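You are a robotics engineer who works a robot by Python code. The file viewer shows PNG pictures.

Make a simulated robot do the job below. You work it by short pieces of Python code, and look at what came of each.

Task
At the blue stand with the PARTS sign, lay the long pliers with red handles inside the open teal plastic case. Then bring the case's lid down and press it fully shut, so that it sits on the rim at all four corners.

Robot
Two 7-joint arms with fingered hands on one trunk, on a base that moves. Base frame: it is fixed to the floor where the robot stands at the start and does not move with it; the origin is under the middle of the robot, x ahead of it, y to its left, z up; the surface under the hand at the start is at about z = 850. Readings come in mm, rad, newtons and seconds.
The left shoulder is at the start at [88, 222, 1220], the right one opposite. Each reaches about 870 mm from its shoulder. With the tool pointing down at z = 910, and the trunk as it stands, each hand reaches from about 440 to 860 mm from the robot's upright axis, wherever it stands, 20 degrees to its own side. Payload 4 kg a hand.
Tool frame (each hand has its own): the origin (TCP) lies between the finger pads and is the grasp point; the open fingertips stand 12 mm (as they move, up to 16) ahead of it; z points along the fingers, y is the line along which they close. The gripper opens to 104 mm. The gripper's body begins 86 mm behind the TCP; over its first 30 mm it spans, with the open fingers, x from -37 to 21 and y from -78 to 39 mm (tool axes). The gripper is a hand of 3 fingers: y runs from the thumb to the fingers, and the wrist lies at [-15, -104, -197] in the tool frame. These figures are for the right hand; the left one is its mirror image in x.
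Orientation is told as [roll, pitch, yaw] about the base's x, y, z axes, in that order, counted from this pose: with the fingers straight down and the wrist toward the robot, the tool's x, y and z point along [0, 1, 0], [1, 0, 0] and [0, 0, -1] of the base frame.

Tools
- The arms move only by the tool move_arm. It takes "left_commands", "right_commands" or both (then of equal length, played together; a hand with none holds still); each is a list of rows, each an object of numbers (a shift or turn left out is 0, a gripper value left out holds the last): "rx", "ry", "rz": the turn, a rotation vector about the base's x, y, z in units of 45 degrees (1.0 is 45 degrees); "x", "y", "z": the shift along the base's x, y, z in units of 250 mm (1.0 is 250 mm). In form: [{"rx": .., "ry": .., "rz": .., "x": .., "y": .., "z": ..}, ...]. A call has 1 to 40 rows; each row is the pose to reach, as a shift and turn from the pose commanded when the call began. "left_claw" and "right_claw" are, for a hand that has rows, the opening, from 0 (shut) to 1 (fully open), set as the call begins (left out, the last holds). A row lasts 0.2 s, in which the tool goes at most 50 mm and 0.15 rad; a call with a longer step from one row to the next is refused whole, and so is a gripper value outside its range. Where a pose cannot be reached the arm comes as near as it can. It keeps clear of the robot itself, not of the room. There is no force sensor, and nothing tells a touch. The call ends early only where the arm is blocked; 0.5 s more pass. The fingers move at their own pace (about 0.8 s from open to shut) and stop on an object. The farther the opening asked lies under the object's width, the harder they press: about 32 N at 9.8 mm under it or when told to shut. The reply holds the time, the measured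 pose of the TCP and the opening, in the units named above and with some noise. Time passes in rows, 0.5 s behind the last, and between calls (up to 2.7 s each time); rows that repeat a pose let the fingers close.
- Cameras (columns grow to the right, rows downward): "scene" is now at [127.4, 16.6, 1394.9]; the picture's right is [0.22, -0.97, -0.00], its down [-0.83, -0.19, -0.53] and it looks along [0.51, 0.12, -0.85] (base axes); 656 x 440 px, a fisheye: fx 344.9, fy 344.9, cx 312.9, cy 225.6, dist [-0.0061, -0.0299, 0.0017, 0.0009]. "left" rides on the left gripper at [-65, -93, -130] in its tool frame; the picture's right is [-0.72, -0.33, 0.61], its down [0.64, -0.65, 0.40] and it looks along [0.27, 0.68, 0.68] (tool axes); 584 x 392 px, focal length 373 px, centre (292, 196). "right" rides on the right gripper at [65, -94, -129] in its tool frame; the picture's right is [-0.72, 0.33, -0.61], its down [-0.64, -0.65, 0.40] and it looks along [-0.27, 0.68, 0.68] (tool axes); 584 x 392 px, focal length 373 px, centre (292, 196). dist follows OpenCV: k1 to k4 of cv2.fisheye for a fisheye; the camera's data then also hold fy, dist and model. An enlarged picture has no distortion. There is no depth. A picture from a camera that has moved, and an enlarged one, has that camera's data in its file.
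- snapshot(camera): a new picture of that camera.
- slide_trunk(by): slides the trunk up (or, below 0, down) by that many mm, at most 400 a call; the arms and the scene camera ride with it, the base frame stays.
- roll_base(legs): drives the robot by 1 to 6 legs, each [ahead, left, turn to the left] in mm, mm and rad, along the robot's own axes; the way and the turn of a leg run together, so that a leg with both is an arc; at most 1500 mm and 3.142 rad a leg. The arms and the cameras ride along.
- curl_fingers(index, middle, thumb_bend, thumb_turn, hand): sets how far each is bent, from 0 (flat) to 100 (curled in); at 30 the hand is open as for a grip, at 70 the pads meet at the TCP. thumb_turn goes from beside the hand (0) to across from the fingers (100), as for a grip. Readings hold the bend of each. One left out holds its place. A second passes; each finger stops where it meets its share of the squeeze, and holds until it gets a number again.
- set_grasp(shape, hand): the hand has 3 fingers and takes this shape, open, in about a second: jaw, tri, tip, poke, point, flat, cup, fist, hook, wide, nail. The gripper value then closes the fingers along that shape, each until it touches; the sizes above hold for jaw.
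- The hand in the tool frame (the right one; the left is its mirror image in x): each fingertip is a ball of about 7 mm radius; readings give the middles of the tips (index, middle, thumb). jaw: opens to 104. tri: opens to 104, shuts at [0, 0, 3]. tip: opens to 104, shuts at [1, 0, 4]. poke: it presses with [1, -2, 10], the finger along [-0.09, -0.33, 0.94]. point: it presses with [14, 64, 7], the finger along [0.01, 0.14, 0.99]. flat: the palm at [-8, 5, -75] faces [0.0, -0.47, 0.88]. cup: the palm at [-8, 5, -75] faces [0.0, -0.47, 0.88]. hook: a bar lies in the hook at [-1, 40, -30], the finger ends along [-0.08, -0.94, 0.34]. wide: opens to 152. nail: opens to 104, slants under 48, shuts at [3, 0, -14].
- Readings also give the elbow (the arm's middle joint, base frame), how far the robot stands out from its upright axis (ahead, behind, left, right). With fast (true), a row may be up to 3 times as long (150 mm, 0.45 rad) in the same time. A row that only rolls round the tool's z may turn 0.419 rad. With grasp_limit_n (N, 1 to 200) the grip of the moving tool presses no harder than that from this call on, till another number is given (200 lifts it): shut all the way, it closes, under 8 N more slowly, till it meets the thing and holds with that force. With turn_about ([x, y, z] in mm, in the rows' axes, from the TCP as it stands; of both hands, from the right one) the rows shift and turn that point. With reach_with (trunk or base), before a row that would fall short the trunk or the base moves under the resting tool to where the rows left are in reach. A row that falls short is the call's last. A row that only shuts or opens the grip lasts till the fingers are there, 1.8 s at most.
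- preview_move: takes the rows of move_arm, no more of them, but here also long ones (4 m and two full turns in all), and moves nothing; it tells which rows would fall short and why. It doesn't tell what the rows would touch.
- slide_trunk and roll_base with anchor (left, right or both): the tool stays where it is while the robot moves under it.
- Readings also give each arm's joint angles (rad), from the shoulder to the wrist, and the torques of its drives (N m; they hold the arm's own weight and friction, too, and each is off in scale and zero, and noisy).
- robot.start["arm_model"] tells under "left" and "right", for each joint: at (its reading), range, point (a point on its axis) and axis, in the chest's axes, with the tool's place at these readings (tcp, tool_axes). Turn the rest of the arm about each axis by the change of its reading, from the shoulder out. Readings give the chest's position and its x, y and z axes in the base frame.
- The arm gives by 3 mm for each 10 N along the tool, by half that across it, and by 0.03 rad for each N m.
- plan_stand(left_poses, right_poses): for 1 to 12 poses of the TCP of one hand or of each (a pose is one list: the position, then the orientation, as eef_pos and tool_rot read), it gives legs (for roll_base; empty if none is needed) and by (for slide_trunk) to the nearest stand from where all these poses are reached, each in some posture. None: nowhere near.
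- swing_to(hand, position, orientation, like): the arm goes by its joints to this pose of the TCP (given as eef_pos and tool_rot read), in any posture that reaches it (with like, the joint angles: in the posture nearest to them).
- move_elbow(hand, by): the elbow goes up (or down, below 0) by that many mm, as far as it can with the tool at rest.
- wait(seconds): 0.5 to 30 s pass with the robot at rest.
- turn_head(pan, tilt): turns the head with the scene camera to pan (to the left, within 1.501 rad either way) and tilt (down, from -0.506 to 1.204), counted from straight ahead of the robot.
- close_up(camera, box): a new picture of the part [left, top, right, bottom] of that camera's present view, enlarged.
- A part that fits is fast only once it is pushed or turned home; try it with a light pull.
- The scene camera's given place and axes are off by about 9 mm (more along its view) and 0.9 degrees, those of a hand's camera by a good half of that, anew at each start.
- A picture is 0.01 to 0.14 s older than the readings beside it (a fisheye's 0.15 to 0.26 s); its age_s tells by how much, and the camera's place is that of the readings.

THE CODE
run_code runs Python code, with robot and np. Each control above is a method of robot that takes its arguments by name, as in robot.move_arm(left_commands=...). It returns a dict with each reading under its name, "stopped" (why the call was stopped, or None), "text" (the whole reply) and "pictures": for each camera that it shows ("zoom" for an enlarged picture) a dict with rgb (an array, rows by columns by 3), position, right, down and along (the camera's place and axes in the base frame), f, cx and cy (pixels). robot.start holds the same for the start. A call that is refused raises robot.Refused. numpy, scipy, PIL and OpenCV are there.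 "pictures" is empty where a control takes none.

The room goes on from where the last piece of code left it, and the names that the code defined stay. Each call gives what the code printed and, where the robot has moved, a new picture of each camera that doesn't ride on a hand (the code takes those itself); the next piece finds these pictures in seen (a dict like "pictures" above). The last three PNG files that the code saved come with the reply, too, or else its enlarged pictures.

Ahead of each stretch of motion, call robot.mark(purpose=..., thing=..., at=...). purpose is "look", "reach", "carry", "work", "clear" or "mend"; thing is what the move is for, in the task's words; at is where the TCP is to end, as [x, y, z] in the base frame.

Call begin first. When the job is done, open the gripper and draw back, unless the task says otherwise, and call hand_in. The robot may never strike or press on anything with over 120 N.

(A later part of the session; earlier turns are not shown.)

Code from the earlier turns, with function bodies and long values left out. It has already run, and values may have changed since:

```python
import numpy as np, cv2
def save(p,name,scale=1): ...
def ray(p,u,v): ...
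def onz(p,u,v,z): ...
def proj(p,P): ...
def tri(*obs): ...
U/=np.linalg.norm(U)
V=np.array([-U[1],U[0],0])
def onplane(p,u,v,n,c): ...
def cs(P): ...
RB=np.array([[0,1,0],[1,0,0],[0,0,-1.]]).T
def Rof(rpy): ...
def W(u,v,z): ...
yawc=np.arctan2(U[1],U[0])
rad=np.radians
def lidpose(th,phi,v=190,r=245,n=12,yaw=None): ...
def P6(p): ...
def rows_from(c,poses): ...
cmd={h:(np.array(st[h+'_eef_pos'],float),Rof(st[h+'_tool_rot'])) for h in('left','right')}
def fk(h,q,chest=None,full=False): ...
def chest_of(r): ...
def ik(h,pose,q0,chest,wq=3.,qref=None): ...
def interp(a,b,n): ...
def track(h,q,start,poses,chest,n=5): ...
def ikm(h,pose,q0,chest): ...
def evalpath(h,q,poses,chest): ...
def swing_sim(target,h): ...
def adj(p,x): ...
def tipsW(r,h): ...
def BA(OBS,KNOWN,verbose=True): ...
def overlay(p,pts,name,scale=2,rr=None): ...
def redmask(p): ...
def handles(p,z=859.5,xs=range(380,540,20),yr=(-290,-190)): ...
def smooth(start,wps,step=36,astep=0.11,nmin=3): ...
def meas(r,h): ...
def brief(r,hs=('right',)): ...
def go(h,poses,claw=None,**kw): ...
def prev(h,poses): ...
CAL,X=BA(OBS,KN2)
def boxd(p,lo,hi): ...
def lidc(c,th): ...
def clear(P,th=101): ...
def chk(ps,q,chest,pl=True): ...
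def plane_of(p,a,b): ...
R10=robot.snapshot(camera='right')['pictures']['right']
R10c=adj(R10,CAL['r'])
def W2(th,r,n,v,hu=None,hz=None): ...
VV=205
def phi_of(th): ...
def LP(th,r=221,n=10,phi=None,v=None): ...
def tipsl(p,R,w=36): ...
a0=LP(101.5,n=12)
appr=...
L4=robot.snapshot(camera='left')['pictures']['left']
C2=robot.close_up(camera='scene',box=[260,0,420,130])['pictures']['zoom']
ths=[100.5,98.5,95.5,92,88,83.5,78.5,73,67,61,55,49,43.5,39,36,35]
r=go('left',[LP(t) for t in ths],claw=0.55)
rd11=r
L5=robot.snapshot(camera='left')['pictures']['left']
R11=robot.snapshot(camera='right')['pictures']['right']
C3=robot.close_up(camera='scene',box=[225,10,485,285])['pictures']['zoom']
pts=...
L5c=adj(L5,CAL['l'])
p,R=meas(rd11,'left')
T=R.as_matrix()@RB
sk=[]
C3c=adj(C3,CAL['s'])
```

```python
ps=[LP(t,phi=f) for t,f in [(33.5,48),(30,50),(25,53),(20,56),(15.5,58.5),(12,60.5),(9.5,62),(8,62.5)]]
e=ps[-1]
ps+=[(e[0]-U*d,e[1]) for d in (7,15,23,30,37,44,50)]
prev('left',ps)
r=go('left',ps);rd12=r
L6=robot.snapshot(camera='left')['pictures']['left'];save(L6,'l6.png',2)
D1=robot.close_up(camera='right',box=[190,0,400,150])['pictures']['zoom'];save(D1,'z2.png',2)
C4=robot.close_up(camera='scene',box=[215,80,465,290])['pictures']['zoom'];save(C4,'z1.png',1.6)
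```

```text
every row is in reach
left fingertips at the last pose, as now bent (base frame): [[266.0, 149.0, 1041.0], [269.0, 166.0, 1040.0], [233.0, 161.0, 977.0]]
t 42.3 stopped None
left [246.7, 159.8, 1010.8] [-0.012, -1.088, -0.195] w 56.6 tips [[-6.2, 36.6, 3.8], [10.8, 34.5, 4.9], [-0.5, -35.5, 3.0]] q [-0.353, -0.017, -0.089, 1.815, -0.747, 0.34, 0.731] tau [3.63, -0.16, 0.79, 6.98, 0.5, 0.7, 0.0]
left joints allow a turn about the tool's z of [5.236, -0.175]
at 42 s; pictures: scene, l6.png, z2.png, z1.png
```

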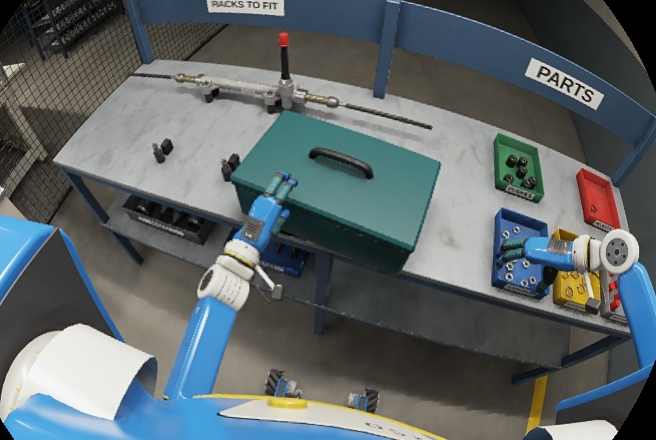

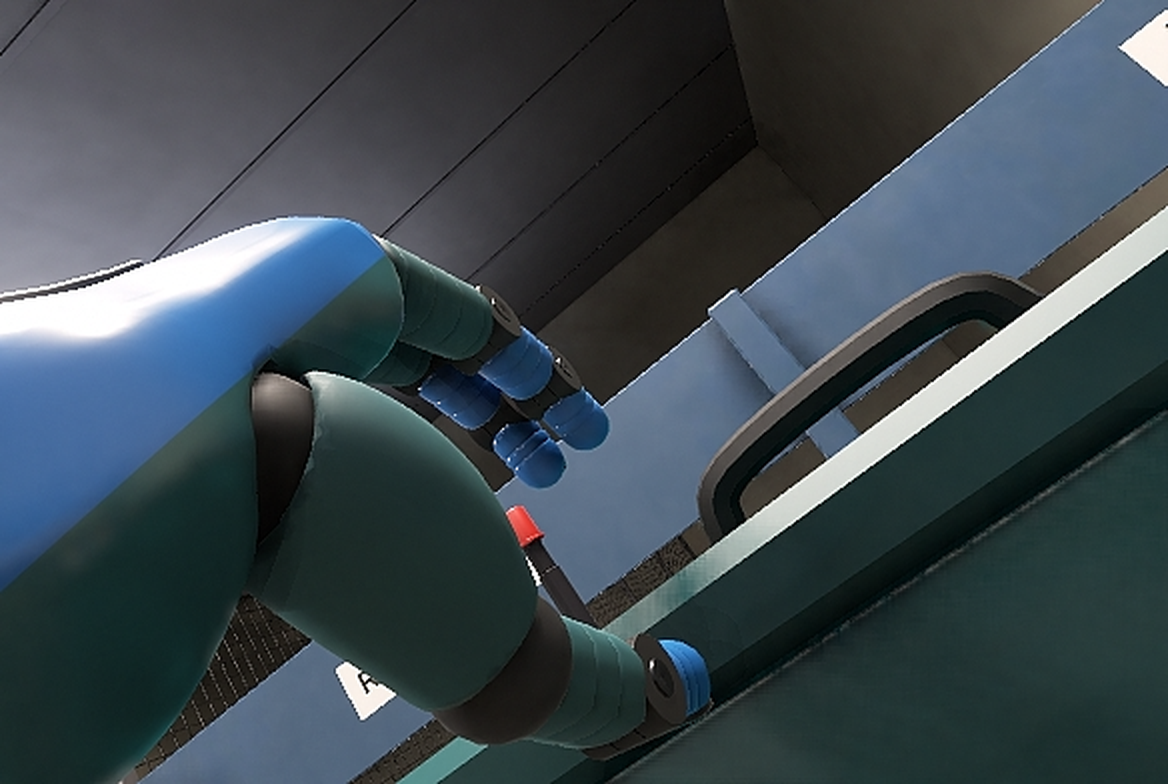

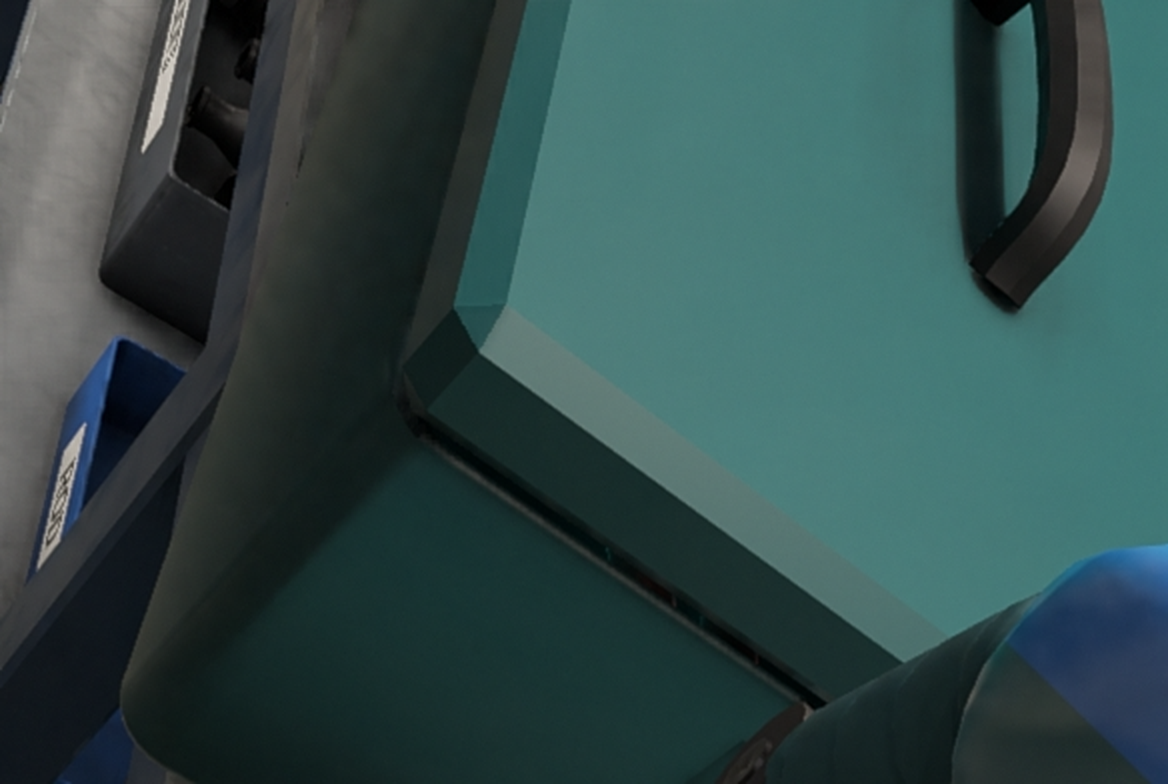

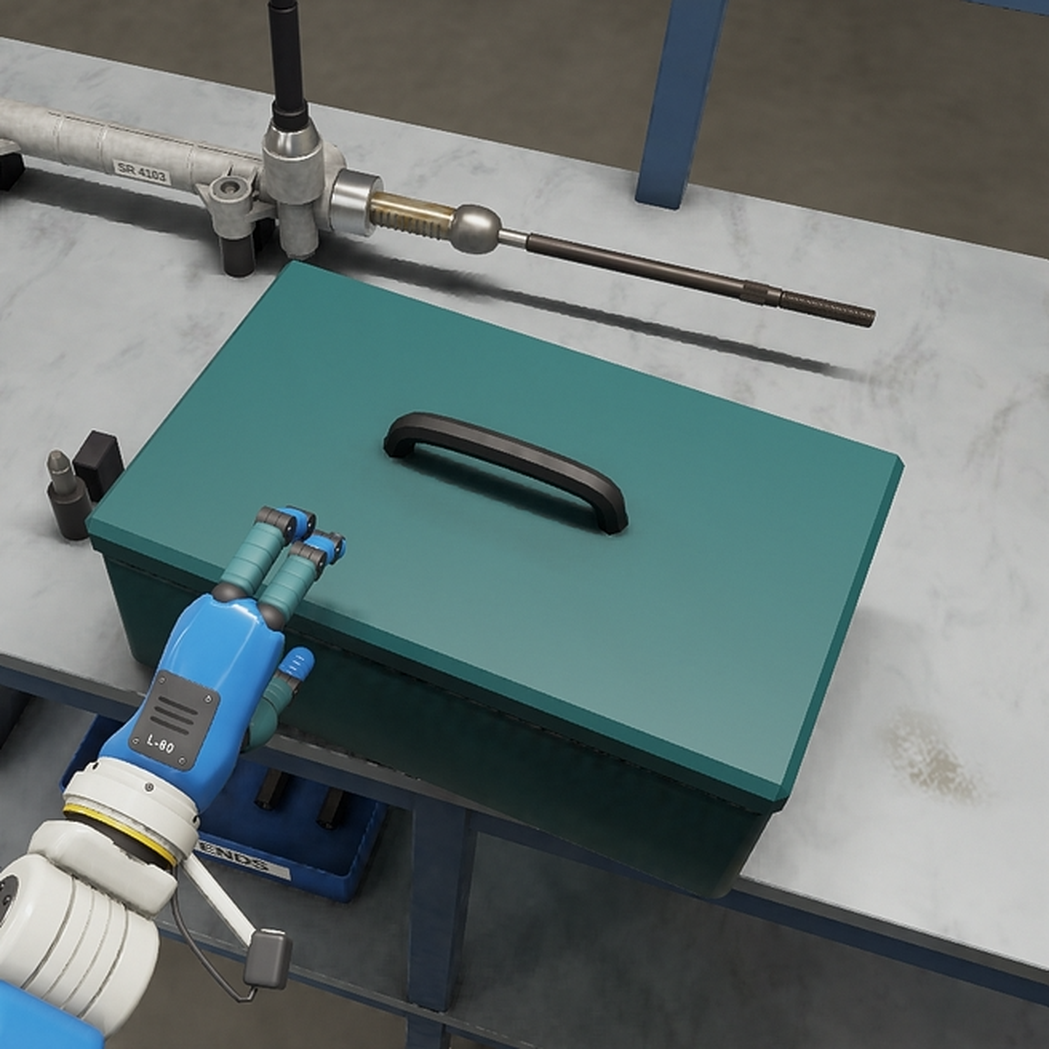

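```python
D1c=adj(D1,CAL['r']);C4c=adj(C4,CAL['s']);L6c=adj(L6,CAL['l'])
for n,a,b in [('topFR',(506,305),(779,783)),('chamF',(455,307),(773,802)),('chamR',(479,352),(790,794))]:
    P,e_=tri((D1c,a[0]/2,a[1]/2),(C4c,b[0]/1.6,b[1]/1.6));print(n,cs(P),e_)
for n,(u,v) in dict(top=(800,478),edgeTop=(800,512),edgeBot=(800,590),rim=(800,655)).items():
    print(n,cs(onplane(L6c,u/2,v/2,U,222 if n!='top' else 229)))
for n,(u,v) in dict(lidlow1=(430,412),rim1=(425,438),lidlow2=(825,697),rim2=(805,700)).items(): print(n,cs(onplane(D1c,u/2,v/2,V,-63)))
print('table edge',[cs(onz(C4c,u/1.6,v/1.6,851)) for u,v in [(0,655),(140,695),(745,877),(1040,975)]])
D2=robot.close_up(camera='right',box=[235,45,345,135])['pictures']['zoom'];save(D2,'z2.png',2)
D3=robot.close_up(camera='left',box=[380,150,584,340])['pictures']['zoom'];save(D3,'z3.png',2)
```

```text
topFR [222.3 -56.6 995.1] [0.7086560986353163, 0.708656098635426]
chamF [215.2 -57.3 988.9] [0.05262924832688326, 0.05262924832701998]
chamR [222.1 -64.  989.3] [0.8087759512274146, 0.8087759512273929]
top [229.  164.5 997. ]
edgeTop [222.  168.3 991. ]
edgeBot [222. 179. 978.]
rim [222.  187.8 967.3]
lidlow1 [222.5 -63.  972.4]
rim1 [225.  -63.  967.2]
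lidlow2 [320.9 -63.  970.7]
rim2 [318.6 -63.  967.4]
table edge [array([189.2, 438.1, 851. ]), array([201.5, 335.6, 851. ]), array([243.6, -67.5, 851. ]), array([ 256. , -242.5,  851. ])]
at 42 s; pictures: z2.png, z3.png
```

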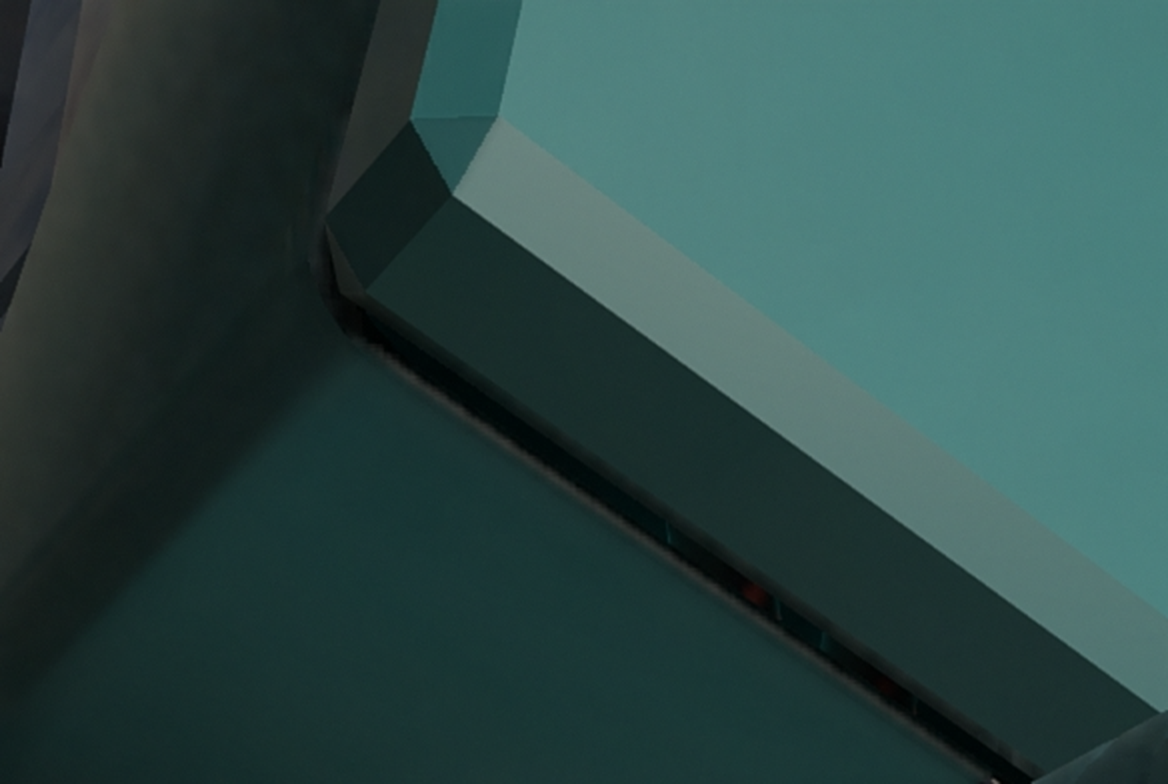

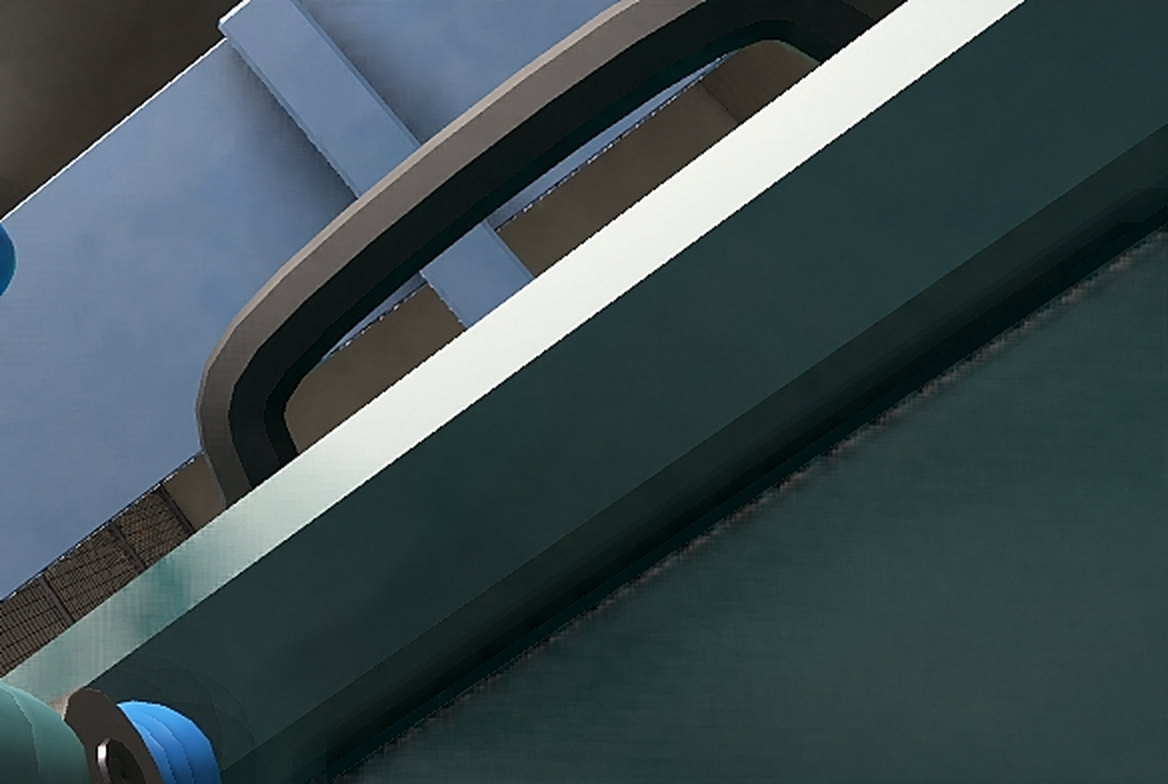

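```python
def PP(u,v,z,phi): return (W(u,v,z),Rof([0,-rad(phi),yawc]))
up=smooth(cmd['left'],[PP(214,200,1038,52),PP(238,172,1048,24),PP(256,152,1030,8),PP(256,150,1016,6)],step=30,astep=0.125)
press=[PP(256,150,z,6) for z in (1010,1005,1001,998,996,996)]
q=np.array(rd12['left_joint angles']);ch=chest_of(rd12)
for p,R in up+press[-1:]:
    q,e,m=ikm('left',(p,R),q,ch);print(cs(p),np.round(q,1),'m %.2f j%d e%.0f'%(m.min(),m.argmin()+1,e))
t=robot.preview_move(left_commands=rows_from(cmd['left'],up+press))['text'];print(t)
def jac(h,r):
    P,T,pts,axs=fk(h,r[h+'_joint angles'],chest_of(r),True)
    return np.array([np.cross(a,P-p)/1000 for a,p in zip(axs,pts)])
if t.startswith('every row'):
    robot.mark(purpose='work',thing="the case's lid",at=[float(x) for x in press[-1][0]])
    ra=go('left',up,claw=0.0)
    rb=go('left',press)
    dt=np.array(rb['left_joint torques'])-np.array(ra['left_joint torques'])
    print('force on lid',np.linalg.lstsq(jac('left',rb),dt,rcond=None)[0])
    D4=robot.close_up(camera='right',box=[235,45,345,135])['pictures']['zoom'];save(D4,'z2.png',2)
    L7=robot.snapshot(camera='left')['pictures']['left'];save(L7,'l7.png',2)
```

```text
[ 213.4  204.  1019.3] [-0.3  0.  -0.1  1.9 -0.8  0.2  0.8] m 0.45 j2 e0
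[ 213.7  201.4 1034.7] [-0.3  0.2 -0.3  2.  -0.7 -0.1  0.8] m 0.54 j4 e0
[ 215.2  197.3 1040.6] [-0.2  0.4 -0.4  2.1 -0.5 -0.3  0.8] m 0.45 j4 e0
[ 219.4  191.7 1043.9] [-0.2  0.4 -0.4  2.1 -0.3 -0.5  0.7] m 0.40 j4 e0
[ 225.5  185.2 1046.3] [-0.1  0.4 -0.4  2.1 -0.2 -0.7  0.5] m 0.38 j4 e0
[ 232.4  178.1 1047.6] [-0.1  0.3 -0.3  2.1 -0.  -0.8  0.4] m 0.37 j4 e0
[ 239.   170.9 1047.9] [ 0.   0.2 -0.3  2.1  0.  -1.   0.2] m 0.39 j4 e0
[ 247.5  162.4 1044. ] [ 0.1  0.2 -0.3  2.1  0.  -1.2  0.2] m 0.44 j4 e0
[ 254.8  154.3 1034.9] [ 0.2  0.2 -0.3  2.   0.1 -1.3  0.2] m 0.52 j4 e0
[ 256.1  151.  1025. ] [ 0.2  0.1 -0.3  2.   0.1 -1.3  0.2] m 0.55 j2 e0
[ 256.  150. 1016.] [ 0.2  0.1 -0.3  1.9  0.1 -1.3  0.2] m 0.55 j2 e0
[256. 150. 996.] [ 0.2  0.1 -0.3  1.9  0.  -1.3  0.2] m 0.55 j2 e0
every row is in reach
left fingertips at the last pose, as now bent (base frame): [[313.0, 83.0, 997.0], [315.0, 100.0, 997.0], [244.0, 103.0, 991.0]]
t 44.9 stopped None
left [279.1, 96.8, 1018.2] [-0.001, -0.107, -0.192] w 0.0 tips [[-5.3, 3.6, 4.0], [11.6, 3.8, 4.0], [0.7, -4.8, 3.7]] q [0.363, 0.525, -0.606, 1.974, 0.216, -1.29, 0.663] tau [11.32, 3.72, 5.8, 4.94, -0.05, 0.55, 0.05]
left joints allow a turn about the tool's z of [3.84, -1.396]
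t 46.3 stopped None
left [278.8, 97.0, 1005.3] [-0.002, -0.118, -0.194] w 0.0 tips [[-5.6, 0.6, 2.7], [7.7, 3.2, 2.8], [1.3, 0.5, 0.5]] q [0.347, 0.518, -0.616, 1.943, 0.194, -1.243, 0.663] tau [6.14, 3.87, 1.78, 1.11, 0.85, -0.64, -0.05]
left joints allow a turn about the tool's z of [3.84, -1.571]
force on lid [ -0.1  -1.6 -12.1]
at 46 s; pictures: scene, z2.png, l7.png
```

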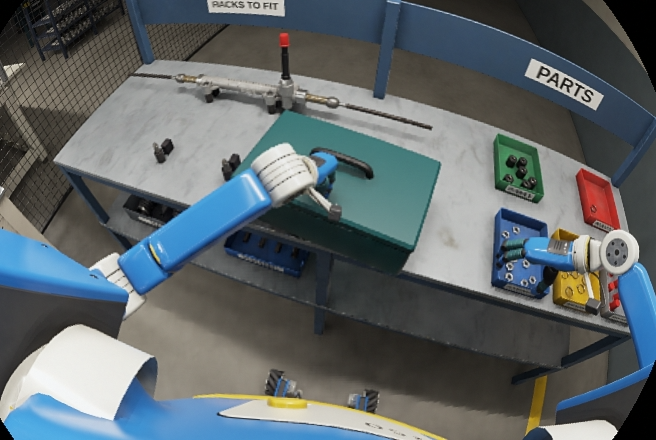

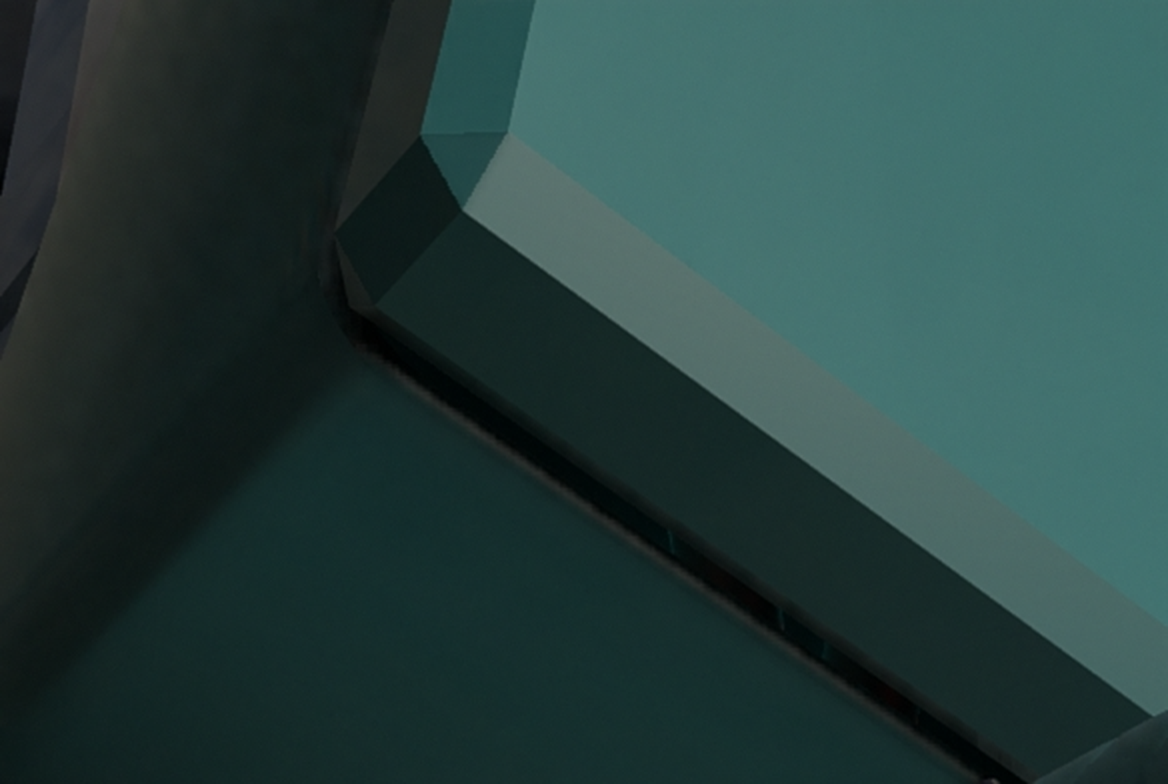

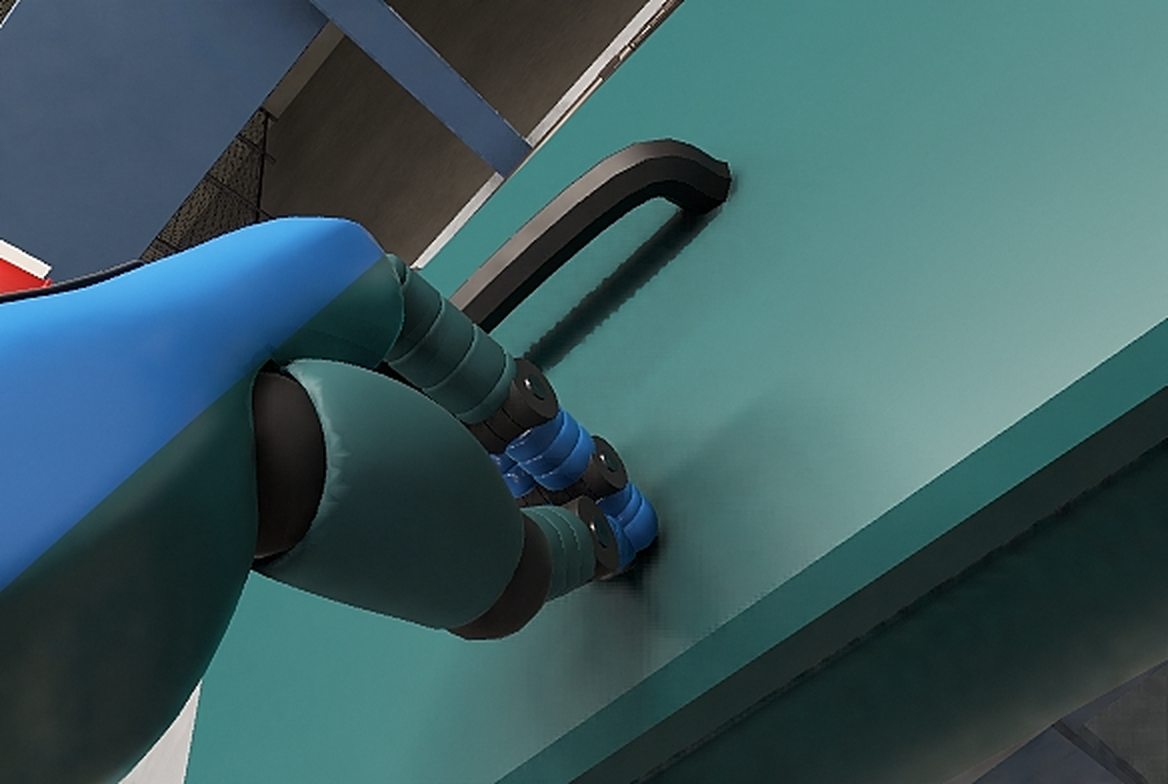

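```python
def edge_fit(p,a,b,scale=1,half=5,n=40,sign=0):
    g=np.asarray(p['rgb']).astype(np.float32).mean(2);g=cv2.GaussianBlur(g,(0,0),0.8)
    a=np.array(a,float)/scale;b=np.array(b,float)/scale;d=(b-a)/np.linalg.norm(b-a);nn=np.array([-d[1],d[0]])
    from scipy.ndimage import map_coordinates
    s=np.arange(-half,half,0.1);P=[]
    for t in np.linspace(0.03,0.97,n):
        c=a+(b-a)*t;xy=c[None]+s[:,None]*nn
        v=map_coordinates(g,[xy[:,1]-.5,xy[:,0]-.5],order=3,mode='nearest');gr=np.gradient(v)
        k=np.argmax(np.abs(gr) if sign==0 else sign*gr);P.append(xy[k])
    vx,vy,x0,y0=cv2.fitLine(np.array(P,np.float32),cv2.DIST_HUBER,0,.01,.01).ravel()
    o=np.array([x0,y0]);dd=np.array([vx,vy])
    return o+dd*((a-o)@dd),o+dd*((b-o)@dd)
def slope(p,ab,v):
    A=cs(onplane(p,*ab[0],V,v));B=cs(onplane(p,*ab[1],V,v));return A,B,round(float(np.degrees(np.arctan2(A[2]-B[2],B[0]-A[0]))),2)
D2c=adj(D2,CAL['r']);D4c=adj(D4,CAL['r'])
print('before: side top',slope(D2c,edge_fit(D2,(470,206),(1150,706),2),-64))
print('pressed: side top',slope(D4c,edge_fit(D4,(480,223),(1140,708),2),-64))
R10e=edge_fit(R10,(535,176),(668,268),2,half=3);print('rim (lid open)',slope(R10c,R10e,-61))
print('before rim',slope(D2c,edge_fit(D2,(400,358),(990,770),2,half=4,sign=1),-61))
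print('pressed rim',slope(D4c,edge_fit(D4,(400,368),(970,770),2,half=4,sign=1),-61))
L7c=adj(L7,CAL['l'])
for nme,la,cb in [('back',((420,263),(678,5)),((305,263),(890,452))),('front',((510,774),(1160,323)),((350,615),(770,780)))]:
    n_,c_=plane_of(C4c,*edge_fit(C4,*cb,1.6,half=3));ab=edge_fit(L7,*la,2,half=3)
    print(nme,[cs(onplane(L7c,*x,n_,c_)) for x in ab])
```

```text
before: side top (array([223.6, -64. , 988.8]), array([323.2, -64. , 988.5]), 0.16)
pressed: side top (array([223.2, -64. , 989.2]), array([319.9, -64. , 989. ]), 0.12)
rim (lid open) (array([230.9, -61. , 963.8]), array([317.6, -61. , 963.5]), 0.15)
before rim (array([230.3, -61. , 965.7]), array([319.1, -61. , 965.3]), 0.26)
pressed rim (array([228.7, -61. , 966.2]), array([314.6, -61. , 965.9]), 0.19)
back [array([479.1, 200.1, 992.6]), array([480.7,  36.8, 989.8])]
front [array([304.6, 305.2, 871.9]), array([254.2,  26.4, 946.4])]
at 46 s; pictures: none, as the robot has not moved
```

```python
rc=go('left',[PP(256,150,z,6) for z in (993,990,988,987,987)])
dt=np.array(rc['left_joint torques'])-np.array(ra['left_joint torques'])
print('force on lid',np.linalg.lstsq(jac('left',rc),dt,rcond=None)[0])
D5=robot.close_up(camera='right',box=[235,45,345,135])['pictures']['zoom'];save(D5,'z2.png',2);D5c=adj(D5,CAL['r'])
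print('side top',slope(D5c,edge_fit(D5,(480,223),(1140,708),2,half=12),-64))
print('rim',slope(D5c,edge_fit(D5,(400,368),(970,770),2,half=8,sign=1),-61))
C5=robot.close_up(camera='scene',box=[215,80,465,290])['pictures']['zoom'];save(C5,'z1.png',1.6)
```

```text
t 47.4 stopped None
left [278.8, 97.0, 1005.1] [-0.003, -0.13, -0.195] w 0.0 tips [[-5.6, 0.6, 2.7], [7.7, 3.2, 2.8], [1.3, 0.5, 0.5]] q [0.344, 0.517, -0.614, 1.939, 0.187, -1.229, 0.663] tau [-0.78, 4.06, -2.68, -3.01, 1.88, -1.79, -0.09]
left joints allow a turn about the tool's z of [3.84, -1.571]
force on lid [ -2.2  -2.9 -25.4]
side top (array([221.1, -64. , 988.5]), array([318. , -64. , 988.3]), 0.07)
rim (array([226.7, -61. , 965.5]), array([312.7, -61. , 965.2]), 0.2)
at 47 s; pictures: scene, z2.png, z1.png
```

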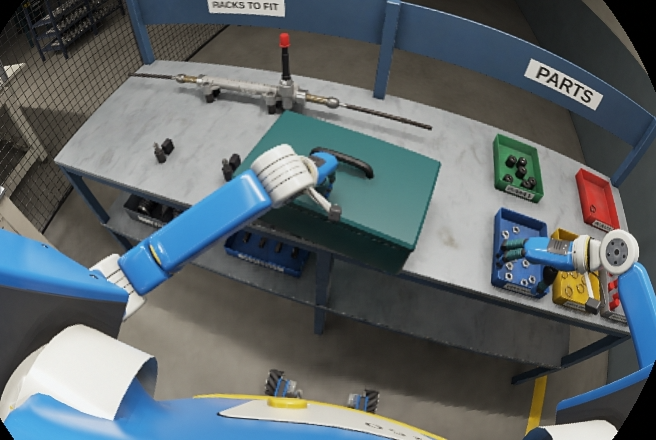

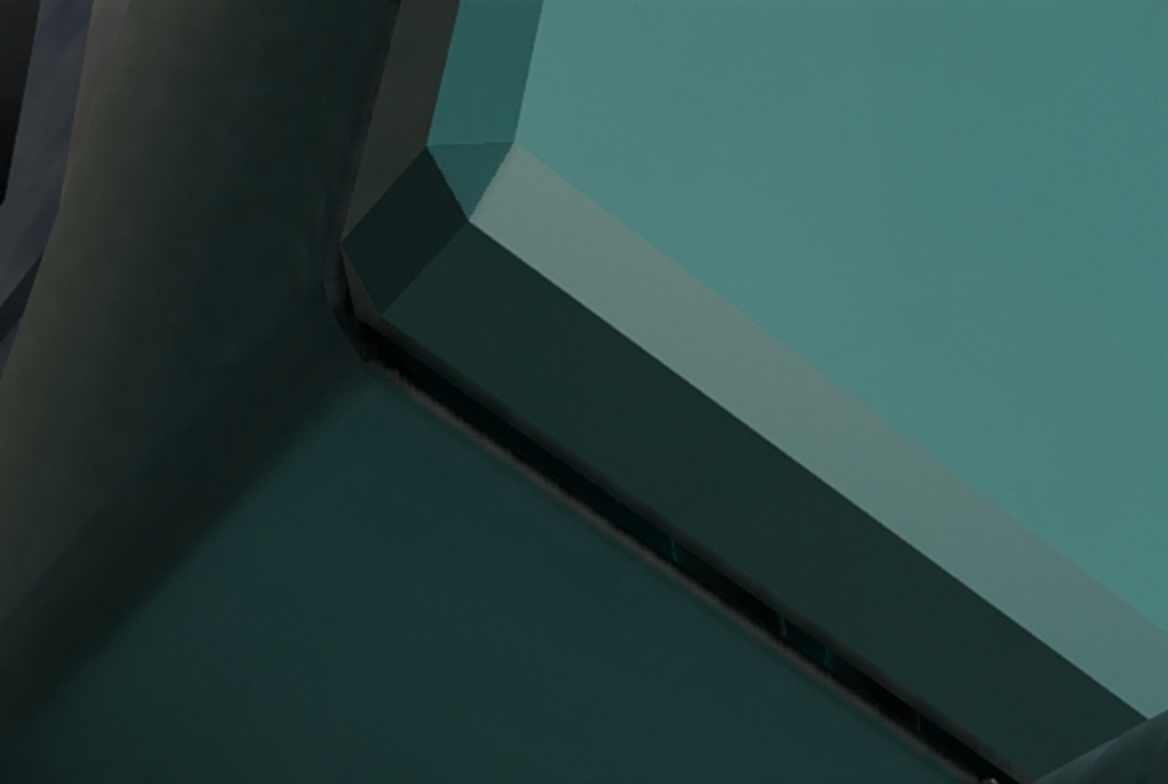

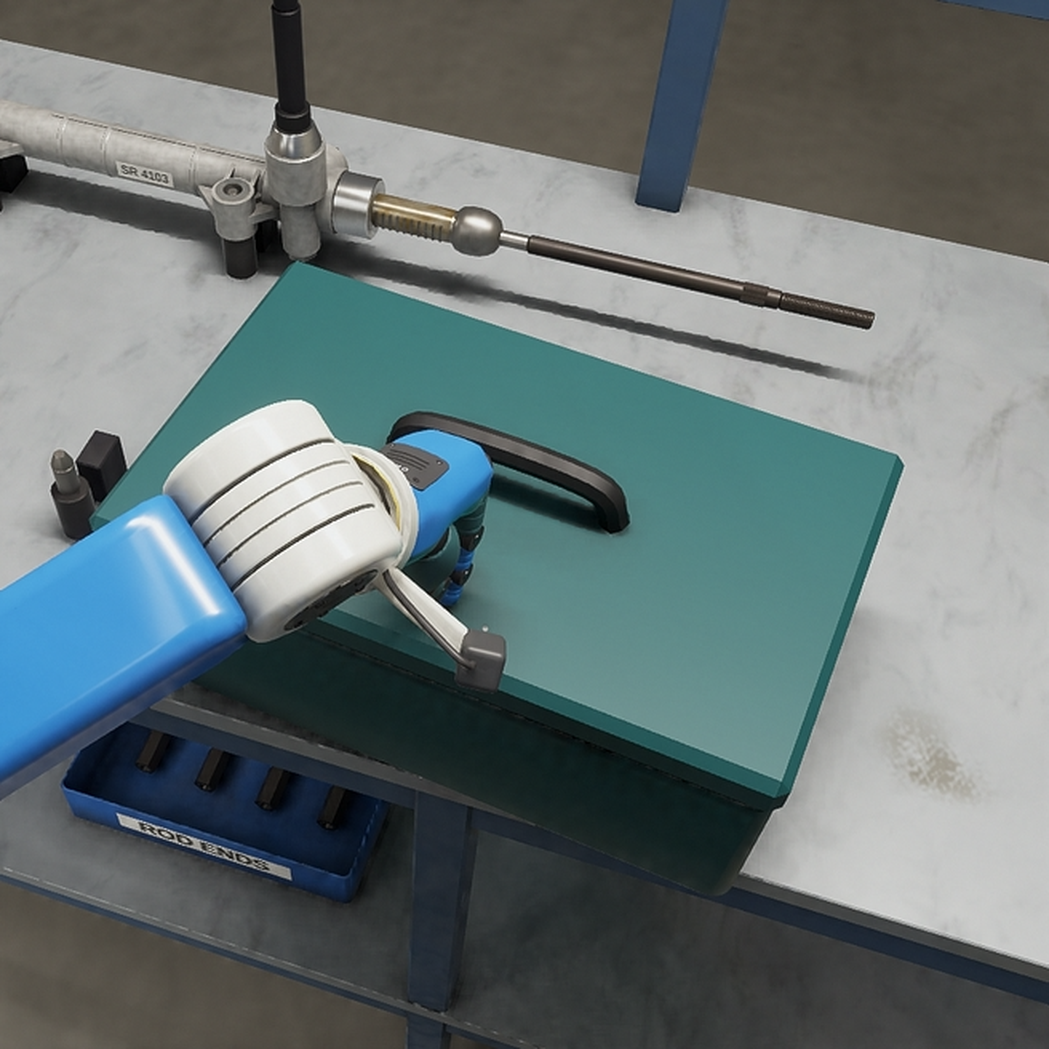

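```python
end=PP(190,290,1110,25)
back=smooth(PP(256,150,1025,6),[PP(246,170,1060,10),end],step=36)
prev('left',[PP(256,150,1025,6)]+back)
robot.mark(purpose='clear',thing="the case's lid",at=[float(x) for x in end[0]])
r=go('left',[PP(256,150,z,6) for z in (996,1009,1025)])
r=go('left',back,claw=1.0)
D6=robot.close_up(camera='right',box=[235,45,345,135])['pictures']['zoom'];D6c=adj(D6,CAL['r'])
print('side top',slope(D6c,edge_fit(D6,(470,206),(1140,700),2,half=12),-64))
print('rim',slope(D6c,edge_fit(D6,(400,358),(970,757),2,half=8,sign=1),-61))
L8=robot.snapshot(camera='left')['pictures']['left'];save(L8,'l8.png',2)
C6=robot.close_up(camera='scene',box=[215,80,465,290])['pictures']['zoom'];save(C6,'z1.png',1.6);save(D6,'z2.png',2)
```

```text
every row is in reach
left fingertips at the last pose, as now bent (base frame): [[242.0, 240.0, 1109.0], [247.0, 254.0, 1110.0], [242.0, 248.0, 1111.0]]
t 48.5 stopped None
left [277.4, 96.4, 1027.0] [0.002, -0.105, -0.194] w 0.0 tips [[-5.6, 1.7, 4.6], [7.7, 3.2, 2.8], [1.3, 0.5, 0.5]] q [0.372, 0.522, -0.593, 1.99, 0.225, -1.318, 0.656] tau [11.77, 3.67, 5.73, 5.94, 0.0, 0.4, -0.03]
left joints allow a turn about the tool's z of [3.84, -1.396]
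t 51.2 stopped None
left [242.5, 247.0, 1111.2] [0.001, -0.436, -0.2] w 99.0 tips [[-6.6, 59.5, 2.7], [11.0, 59.7, 3.8], [0.2, -60.1, 1.8]] q [-0.063, 0.911, -0.18, 2.321, 0.367, -0.895, 0.607] tau [6.69, 8.84, 5.99, 3.77, -0.07, 0.68, 0.1]
left joints allow a turn about the tool's z of [0.698, -1.745]
side top (array([221.7, -64. , 989.5]), array([318.8, -64. , 989.4]), 0.02)
rim (array([228.4, -61. , 966.6]), array([313.1, -61. , 966.4]), 0.12)
at 51 s; pictures: scene, l8.png, z1.png, z2.png
```

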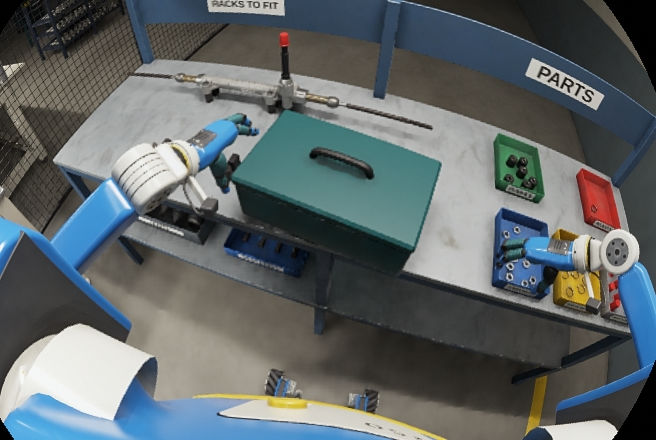

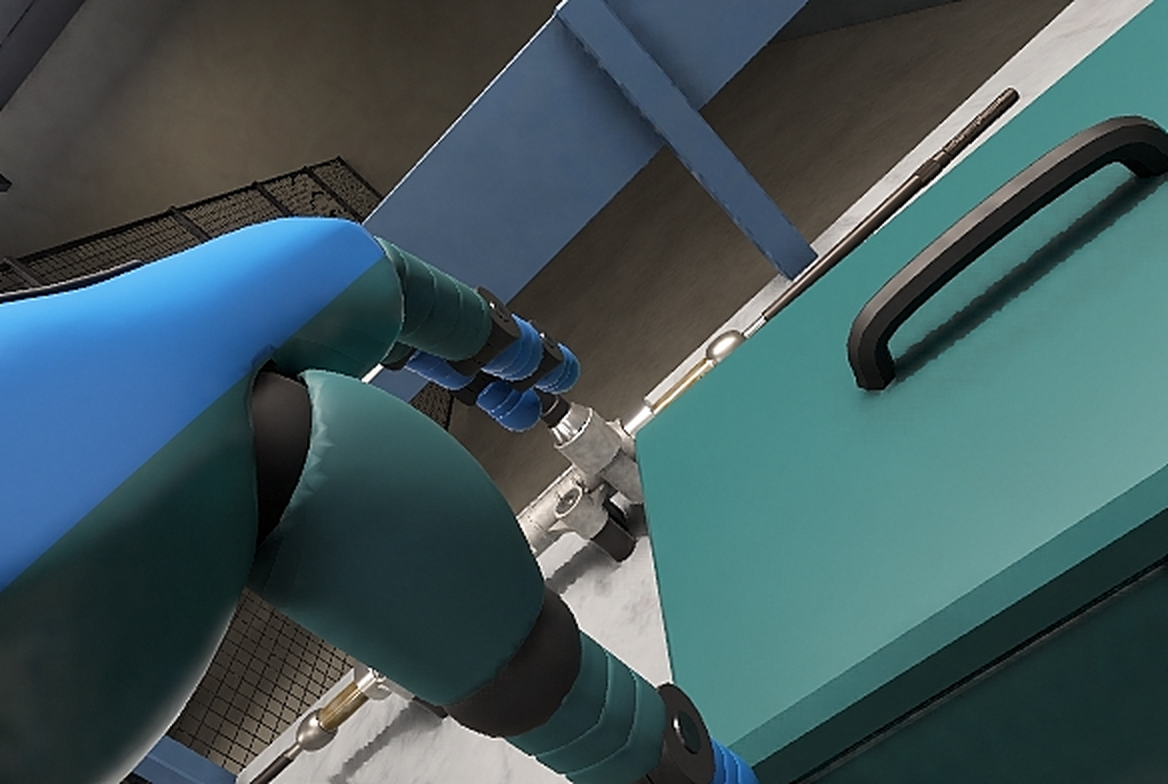

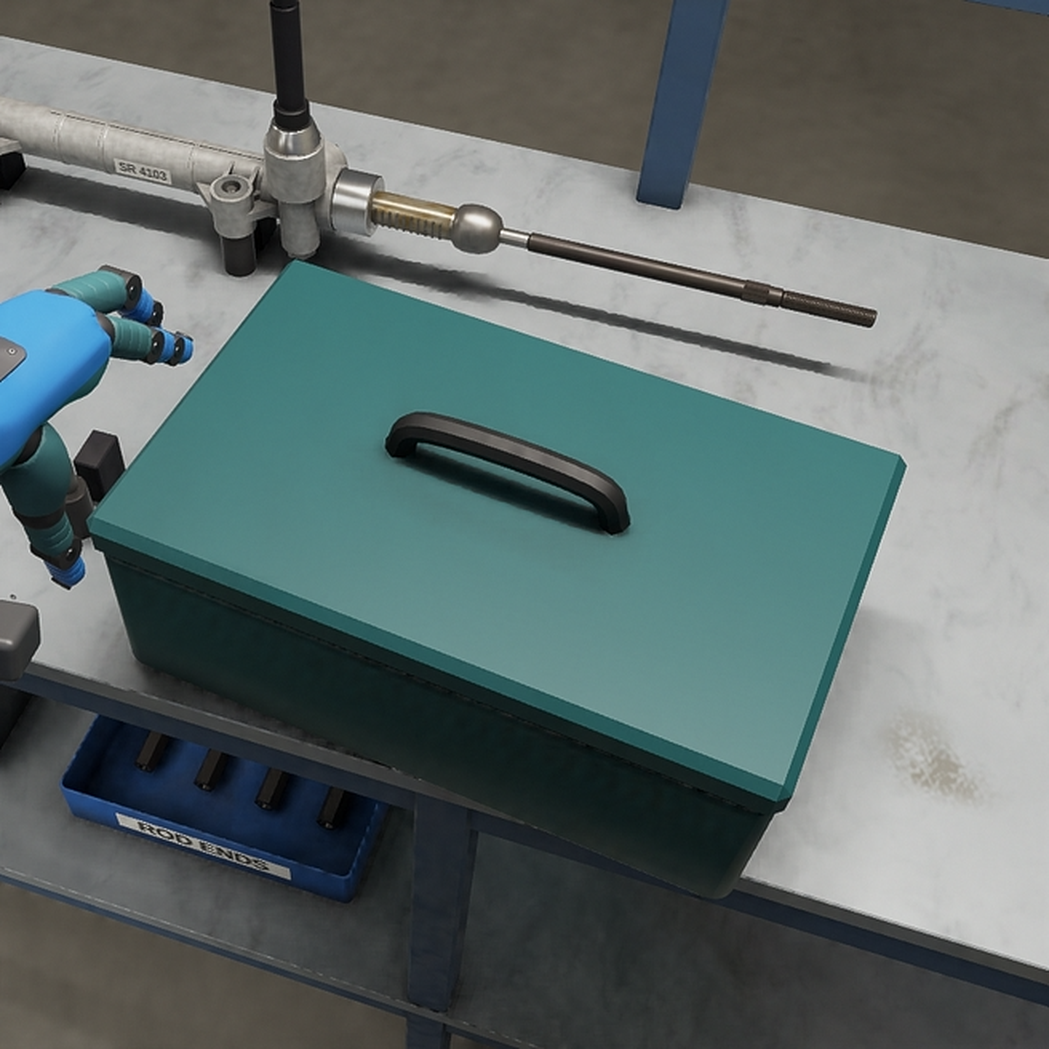

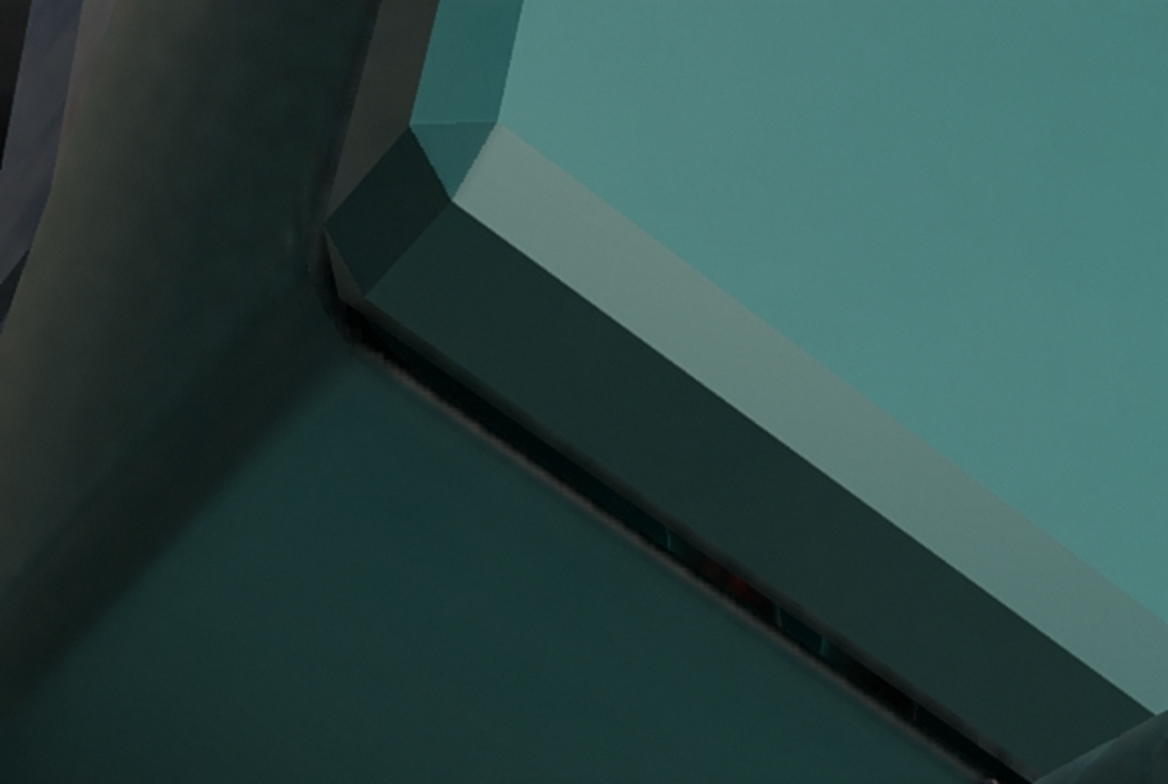

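Request:
hand_in()

```text
Handed in.
```

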